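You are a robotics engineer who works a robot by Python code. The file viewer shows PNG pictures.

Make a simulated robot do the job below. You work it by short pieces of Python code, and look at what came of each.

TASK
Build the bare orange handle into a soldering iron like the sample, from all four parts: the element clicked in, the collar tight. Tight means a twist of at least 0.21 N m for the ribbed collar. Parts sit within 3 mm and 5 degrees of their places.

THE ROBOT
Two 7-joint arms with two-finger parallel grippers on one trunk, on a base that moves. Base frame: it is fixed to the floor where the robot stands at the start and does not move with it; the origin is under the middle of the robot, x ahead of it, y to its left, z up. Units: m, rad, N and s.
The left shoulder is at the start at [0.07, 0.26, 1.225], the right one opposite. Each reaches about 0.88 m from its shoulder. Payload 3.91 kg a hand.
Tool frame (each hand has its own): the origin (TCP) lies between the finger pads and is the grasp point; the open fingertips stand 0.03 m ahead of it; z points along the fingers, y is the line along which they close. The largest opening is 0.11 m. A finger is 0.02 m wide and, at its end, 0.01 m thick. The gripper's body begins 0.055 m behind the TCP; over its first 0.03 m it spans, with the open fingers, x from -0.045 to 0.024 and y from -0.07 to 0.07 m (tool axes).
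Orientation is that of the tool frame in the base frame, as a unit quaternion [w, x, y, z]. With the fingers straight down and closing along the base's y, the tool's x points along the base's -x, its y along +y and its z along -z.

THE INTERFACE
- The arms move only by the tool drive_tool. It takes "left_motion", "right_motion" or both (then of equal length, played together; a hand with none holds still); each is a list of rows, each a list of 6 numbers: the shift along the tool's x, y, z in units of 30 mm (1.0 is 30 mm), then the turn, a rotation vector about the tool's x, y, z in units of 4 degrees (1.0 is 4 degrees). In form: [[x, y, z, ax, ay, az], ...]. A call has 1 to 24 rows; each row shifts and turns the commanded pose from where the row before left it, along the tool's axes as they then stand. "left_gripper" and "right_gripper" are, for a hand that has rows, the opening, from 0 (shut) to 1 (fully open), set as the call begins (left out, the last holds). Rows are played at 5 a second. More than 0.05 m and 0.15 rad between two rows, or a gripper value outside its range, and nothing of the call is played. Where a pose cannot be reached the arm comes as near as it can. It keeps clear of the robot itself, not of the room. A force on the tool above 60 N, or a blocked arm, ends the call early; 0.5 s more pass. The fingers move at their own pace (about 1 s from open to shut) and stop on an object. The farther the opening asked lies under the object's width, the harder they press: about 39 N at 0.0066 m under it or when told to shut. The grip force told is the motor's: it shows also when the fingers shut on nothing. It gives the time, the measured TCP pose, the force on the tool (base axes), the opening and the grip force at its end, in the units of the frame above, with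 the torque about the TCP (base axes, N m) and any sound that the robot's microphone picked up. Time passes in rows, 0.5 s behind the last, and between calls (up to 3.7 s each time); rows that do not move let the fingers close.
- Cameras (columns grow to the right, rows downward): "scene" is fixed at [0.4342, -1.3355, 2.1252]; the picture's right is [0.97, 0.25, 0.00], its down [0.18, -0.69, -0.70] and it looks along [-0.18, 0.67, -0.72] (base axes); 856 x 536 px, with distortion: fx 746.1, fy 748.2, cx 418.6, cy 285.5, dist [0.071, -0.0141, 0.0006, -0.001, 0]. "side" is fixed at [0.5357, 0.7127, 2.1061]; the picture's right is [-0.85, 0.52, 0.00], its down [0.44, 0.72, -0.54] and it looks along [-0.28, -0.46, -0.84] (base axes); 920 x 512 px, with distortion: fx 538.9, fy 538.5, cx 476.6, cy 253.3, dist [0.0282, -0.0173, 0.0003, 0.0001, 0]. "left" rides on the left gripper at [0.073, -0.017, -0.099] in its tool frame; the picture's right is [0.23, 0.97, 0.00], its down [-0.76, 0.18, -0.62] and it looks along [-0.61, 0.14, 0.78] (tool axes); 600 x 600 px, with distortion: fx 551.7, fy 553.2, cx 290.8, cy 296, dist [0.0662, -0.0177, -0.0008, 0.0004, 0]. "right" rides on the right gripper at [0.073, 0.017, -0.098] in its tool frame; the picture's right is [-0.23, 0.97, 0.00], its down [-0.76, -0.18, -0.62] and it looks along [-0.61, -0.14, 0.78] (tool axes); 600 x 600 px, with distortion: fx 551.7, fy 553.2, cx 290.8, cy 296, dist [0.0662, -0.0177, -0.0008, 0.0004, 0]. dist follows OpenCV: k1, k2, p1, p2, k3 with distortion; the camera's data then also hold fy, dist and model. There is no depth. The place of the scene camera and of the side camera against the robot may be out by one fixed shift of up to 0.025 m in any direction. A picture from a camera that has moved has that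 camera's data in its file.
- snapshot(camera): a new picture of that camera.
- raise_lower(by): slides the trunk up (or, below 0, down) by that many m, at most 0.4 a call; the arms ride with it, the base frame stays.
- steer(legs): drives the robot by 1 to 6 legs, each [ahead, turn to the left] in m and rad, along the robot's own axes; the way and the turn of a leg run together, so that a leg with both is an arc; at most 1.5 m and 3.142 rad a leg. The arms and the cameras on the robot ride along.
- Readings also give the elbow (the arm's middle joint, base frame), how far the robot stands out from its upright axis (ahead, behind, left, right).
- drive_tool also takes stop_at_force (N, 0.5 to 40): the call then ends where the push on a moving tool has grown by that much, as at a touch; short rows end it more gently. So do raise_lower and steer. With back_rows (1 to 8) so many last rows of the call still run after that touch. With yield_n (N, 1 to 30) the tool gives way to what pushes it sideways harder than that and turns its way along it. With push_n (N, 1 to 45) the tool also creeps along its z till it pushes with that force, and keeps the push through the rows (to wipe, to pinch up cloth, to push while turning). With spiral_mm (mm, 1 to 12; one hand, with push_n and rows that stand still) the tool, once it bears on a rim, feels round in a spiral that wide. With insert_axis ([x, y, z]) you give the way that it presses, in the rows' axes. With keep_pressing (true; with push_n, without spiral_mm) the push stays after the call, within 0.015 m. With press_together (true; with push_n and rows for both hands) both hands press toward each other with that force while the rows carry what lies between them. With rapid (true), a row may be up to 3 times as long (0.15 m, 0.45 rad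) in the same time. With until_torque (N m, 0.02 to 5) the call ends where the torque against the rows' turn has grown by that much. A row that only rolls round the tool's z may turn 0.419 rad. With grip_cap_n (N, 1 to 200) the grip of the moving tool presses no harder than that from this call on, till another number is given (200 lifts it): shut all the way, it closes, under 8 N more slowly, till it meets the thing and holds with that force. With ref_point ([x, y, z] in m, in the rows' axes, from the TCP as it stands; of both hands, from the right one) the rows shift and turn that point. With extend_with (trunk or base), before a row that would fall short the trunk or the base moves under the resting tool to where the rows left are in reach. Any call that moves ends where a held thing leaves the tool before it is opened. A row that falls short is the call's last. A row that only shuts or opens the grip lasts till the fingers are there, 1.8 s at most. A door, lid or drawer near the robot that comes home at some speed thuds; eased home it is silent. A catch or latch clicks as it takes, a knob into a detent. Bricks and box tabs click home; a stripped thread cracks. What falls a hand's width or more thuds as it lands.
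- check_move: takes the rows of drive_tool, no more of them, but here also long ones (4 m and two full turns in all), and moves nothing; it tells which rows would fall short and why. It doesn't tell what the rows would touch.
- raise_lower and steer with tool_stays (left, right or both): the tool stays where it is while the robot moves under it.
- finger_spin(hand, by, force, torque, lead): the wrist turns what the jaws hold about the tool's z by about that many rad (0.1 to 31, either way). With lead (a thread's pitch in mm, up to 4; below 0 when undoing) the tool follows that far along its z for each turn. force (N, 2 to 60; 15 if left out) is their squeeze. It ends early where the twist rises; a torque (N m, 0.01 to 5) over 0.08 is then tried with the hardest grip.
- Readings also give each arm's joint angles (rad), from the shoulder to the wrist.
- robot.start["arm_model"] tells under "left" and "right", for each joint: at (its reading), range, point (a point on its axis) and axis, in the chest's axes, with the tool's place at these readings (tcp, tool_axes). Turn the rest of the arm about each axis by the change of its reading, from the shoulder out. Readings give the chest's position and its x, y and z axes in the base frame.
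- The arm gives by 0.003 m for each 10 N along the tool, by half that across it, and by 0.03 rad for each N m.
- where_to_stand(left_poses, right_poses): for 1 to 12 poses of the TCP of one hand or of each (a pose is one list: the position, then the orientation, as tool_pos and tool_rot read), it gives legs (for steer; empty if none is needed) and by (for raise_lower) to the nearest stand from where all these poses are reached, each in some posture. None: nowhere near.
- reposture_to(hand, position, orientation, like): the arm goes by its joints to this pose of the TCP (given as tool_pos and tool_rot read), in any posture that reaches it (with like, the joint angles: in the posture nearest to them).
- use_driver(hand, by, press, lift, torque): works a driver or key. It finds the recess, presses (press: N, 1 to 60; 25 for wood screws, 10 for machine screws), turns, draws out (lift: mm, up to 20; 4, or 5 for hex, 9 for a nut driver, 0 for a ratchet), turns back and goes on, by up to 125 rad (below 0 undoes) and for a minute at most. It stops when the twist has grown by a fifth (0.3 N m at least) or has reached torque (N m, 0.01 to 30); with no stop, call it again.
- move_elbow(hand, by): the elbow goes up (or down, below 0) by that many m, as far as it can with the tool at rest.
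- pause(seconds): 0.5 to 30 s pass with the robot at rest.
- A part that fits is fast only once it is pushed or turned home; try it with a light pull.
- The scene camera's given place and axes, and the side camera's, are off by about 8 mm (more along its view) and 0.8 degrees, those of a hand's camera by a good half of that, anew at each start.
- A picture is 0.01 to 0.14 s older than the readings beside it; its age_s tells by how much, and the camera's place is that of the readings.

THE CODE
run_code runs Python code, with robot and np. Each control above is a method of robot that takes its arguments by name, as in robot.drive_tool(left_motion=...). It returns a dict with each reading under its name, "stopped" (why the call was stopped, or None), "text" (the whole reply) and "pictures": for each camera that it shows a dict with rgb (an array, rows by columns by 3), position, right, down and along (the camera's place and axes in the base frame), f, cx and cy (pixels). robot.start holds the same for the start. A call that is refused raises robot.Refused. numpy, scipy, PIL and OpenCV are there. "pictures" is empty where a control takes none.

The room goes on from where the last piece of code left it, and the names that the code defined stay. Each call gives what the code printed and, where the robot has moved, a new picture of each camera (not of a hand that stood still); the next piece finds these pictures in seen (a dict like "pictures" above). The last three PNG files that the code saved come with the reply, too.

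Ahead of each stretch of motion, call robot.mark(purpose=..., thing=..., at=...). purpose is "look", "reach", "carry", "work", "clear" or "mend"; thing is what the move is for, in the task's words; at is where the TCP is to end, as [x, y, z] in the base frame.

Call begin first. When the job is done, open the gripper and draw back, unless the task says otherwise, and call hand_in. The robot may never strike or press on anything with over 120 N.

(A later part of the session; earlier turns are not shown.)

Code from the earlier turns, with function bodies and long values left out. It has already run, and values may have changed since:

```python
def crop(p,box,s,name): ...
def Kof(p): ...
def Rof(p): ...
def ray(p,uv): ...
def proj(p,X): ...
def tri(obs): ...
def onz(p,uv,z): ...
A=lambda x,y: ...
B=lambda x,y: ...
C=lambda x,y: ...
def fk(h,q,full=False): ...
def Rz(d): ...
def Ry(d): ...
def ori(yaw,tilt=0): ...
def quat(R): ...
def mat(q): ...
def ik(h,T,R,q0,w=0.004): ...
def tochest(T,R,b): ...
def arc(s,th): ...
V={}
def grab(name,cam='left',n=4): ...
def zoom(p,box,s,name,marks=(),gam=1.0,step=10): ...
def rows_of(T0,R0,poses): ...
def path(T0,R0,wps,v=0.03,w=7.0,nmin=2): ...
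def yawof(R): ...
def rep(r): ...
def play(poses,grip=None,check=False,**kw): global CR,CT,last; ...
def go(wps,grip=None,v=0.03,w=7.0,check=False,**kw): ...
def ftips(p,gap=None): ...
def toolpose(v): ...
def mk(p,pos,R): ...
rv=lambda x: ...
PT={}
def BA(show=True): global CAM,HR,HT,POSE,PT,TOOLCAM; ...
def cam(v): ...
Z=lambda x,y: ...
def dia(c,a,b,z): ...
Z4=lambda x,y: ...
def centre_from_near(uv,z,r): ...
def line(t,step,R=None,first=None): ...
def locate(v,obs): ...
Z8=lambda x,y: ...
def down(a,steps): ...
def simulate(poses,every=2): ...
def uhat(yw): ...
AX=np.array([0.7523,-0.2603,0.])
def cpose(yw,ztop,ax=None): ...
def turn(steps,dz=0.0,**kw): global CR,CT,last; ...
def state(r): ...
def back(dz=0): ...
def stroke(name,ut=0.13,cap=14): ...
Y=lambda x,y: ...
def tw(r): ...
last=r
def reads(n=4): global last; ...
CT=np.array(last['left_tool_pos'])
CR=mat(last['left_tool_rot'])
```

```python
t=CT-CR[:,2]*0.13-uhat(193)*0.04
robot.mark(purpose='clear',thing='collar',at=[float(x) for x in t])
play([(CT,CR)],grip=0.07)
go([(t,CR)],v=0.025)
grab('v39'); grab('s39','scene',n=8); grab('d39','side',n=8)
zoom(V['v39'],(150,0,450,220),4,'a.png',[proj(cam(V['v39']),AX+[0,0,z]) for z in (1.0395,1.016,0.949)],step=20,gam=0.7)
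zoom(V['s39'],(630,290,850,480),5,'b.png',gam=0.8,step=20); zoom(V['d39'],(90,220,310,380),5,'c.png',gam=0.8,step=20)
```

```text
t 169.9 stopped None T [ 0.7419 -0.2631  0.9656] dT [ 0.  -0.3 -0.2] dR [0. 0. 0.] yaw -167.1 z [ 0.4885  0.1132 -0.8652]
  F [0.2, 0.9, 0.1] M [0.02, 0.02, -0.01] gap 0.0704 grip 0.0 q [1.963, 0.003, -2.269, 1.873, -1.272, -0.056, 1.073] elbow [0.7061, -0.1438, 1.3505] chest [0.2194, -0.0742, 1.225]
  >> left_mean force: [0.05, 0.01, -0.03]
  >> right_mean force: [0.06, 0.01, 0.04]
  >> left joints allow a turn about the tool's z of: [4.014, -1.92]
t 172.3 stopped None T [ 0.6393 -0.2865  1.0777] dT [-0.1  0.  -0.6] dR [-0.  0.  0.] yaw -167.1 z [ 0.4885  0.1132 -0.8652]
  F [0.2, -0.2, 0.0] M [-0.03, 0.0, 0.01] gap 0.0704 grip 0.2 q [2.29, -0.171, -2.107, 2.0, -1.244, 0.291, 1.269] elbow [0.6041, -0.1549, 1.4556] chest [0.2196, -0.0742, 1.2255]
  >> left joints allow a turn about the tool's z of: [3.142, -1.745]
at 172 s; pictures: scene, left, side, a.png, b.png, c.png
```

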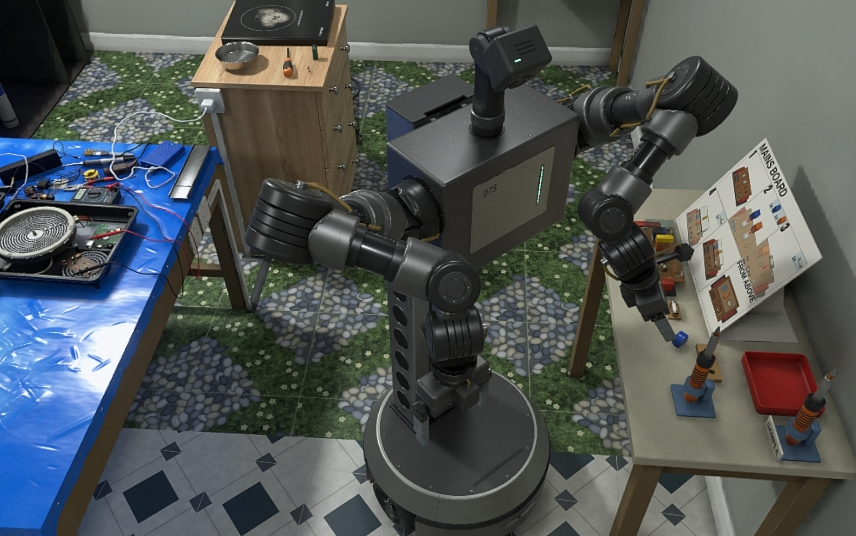

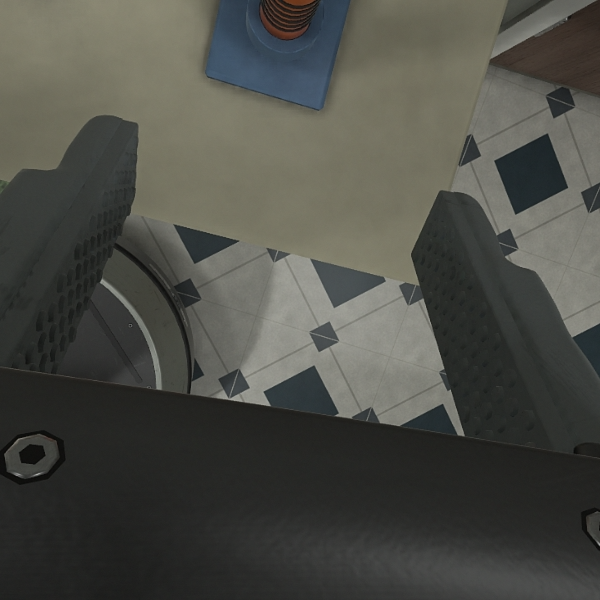

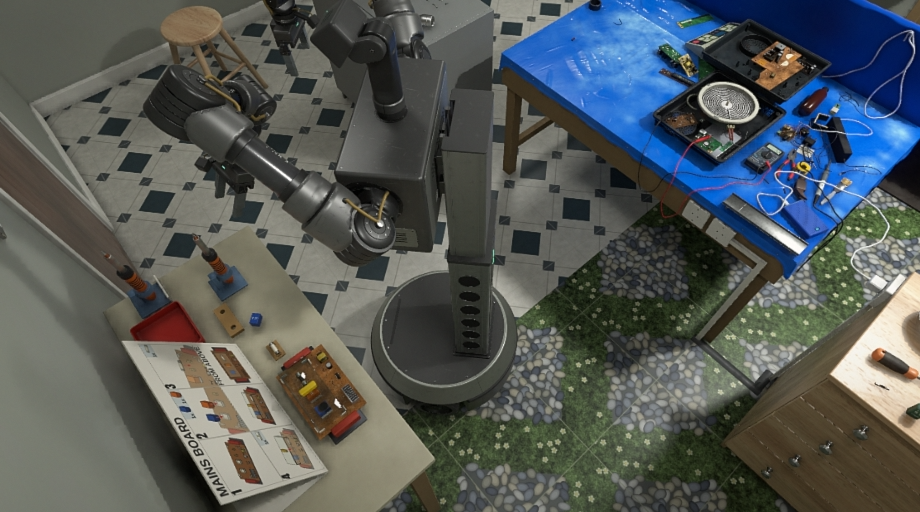

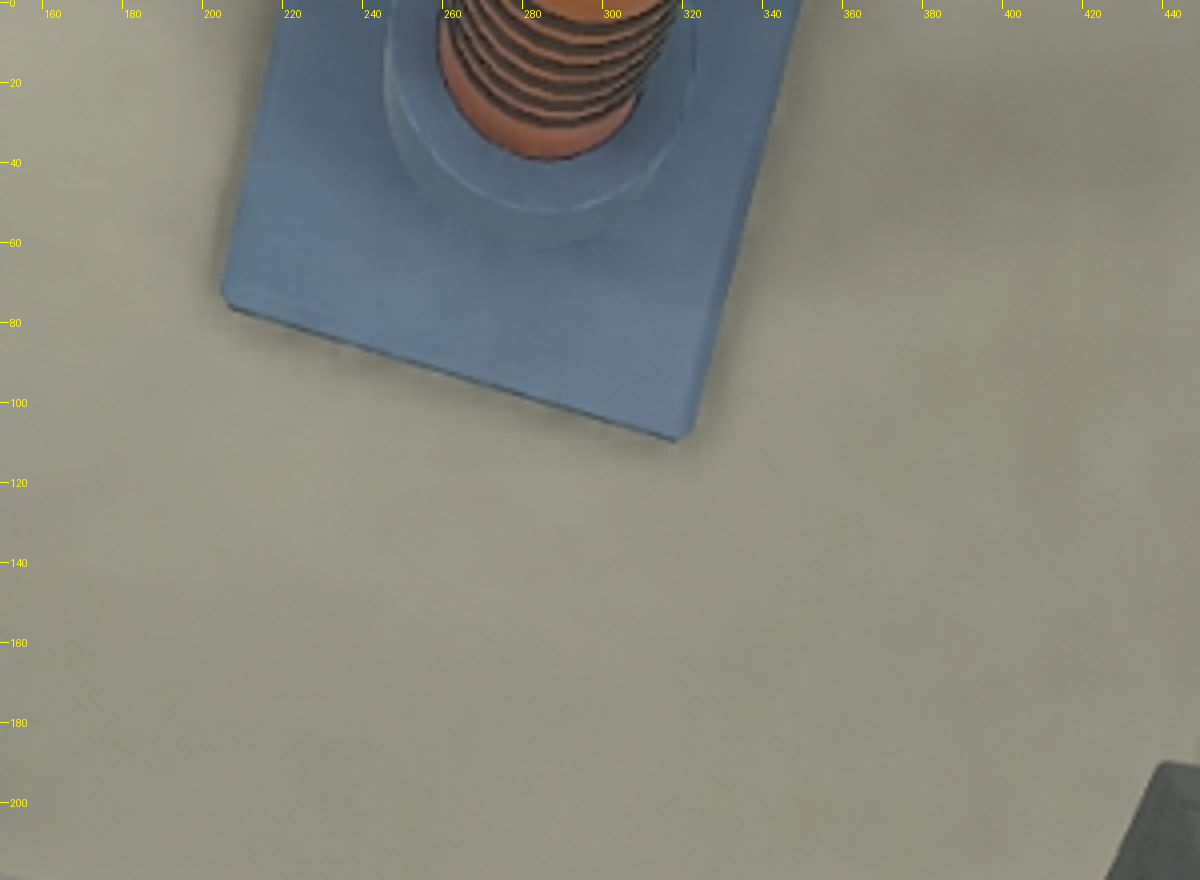

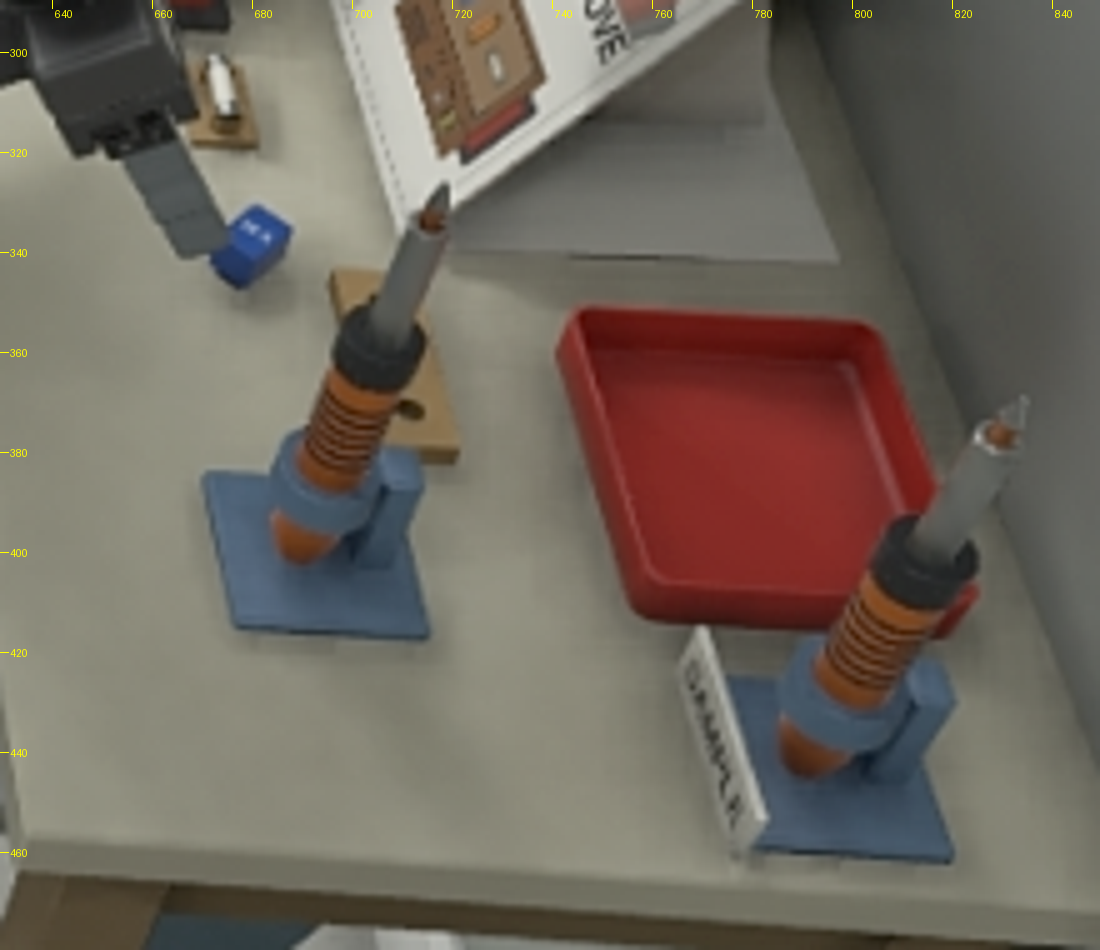

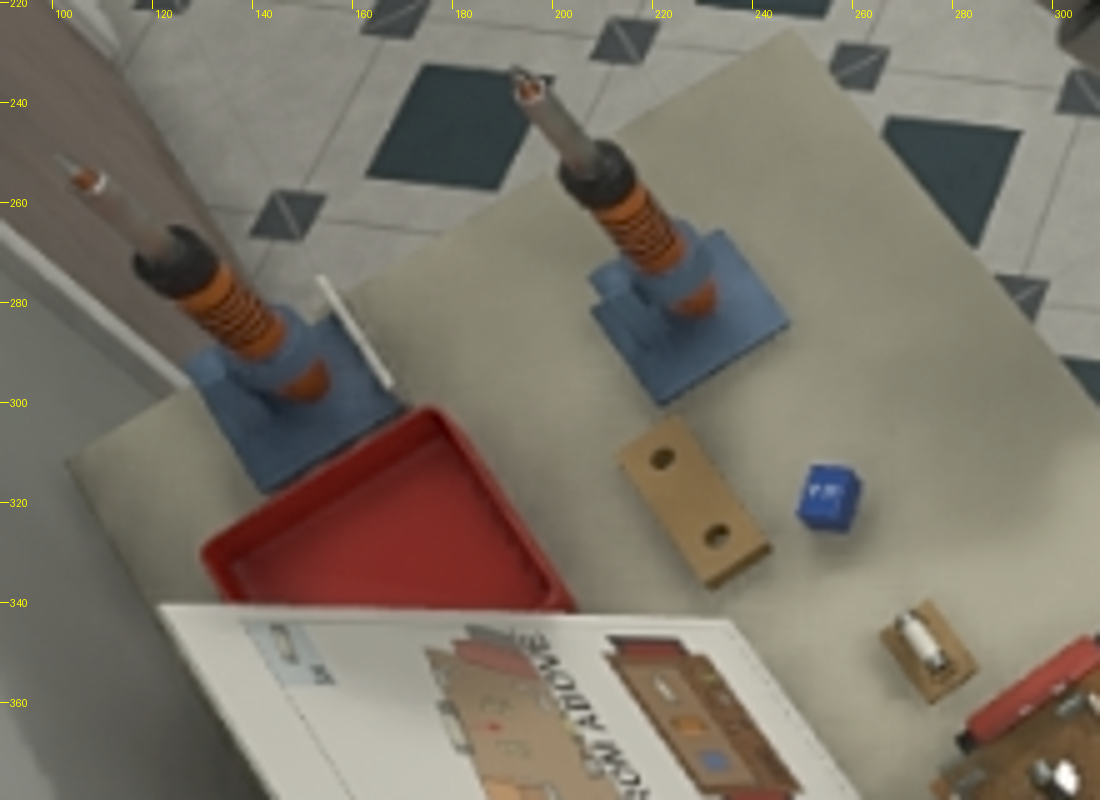

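```python
for n,a,b,s in [('tip',A(444,186),B(513,69),'sT'),('sleeve',A(430,221),B(531,92),'sS'),('collar',A(384,333),B(592,166),'sC')]:
    print(n,tri([(CAM['scene'],a),(CAM['side'],b)]),'sample z',round(PT[s][2],4))
```

```text
tip (array([ 0.7525, -0.2608,  1.038 ]), [0.3, 0.3]) sample z 1.0406
sleeve (array([ 0.7526, -0.261 ,  1.018 ]), [0.4, 0.4]) sample z 1.0172
collar (array([ 0.7523, -0.2609,  0.95  ]), [0.0, 0.0]) sample z 0.95
at 172 s; pictures: none, as the robot has not moved
```

Request:
hand_in()

```text
Handed in.
```

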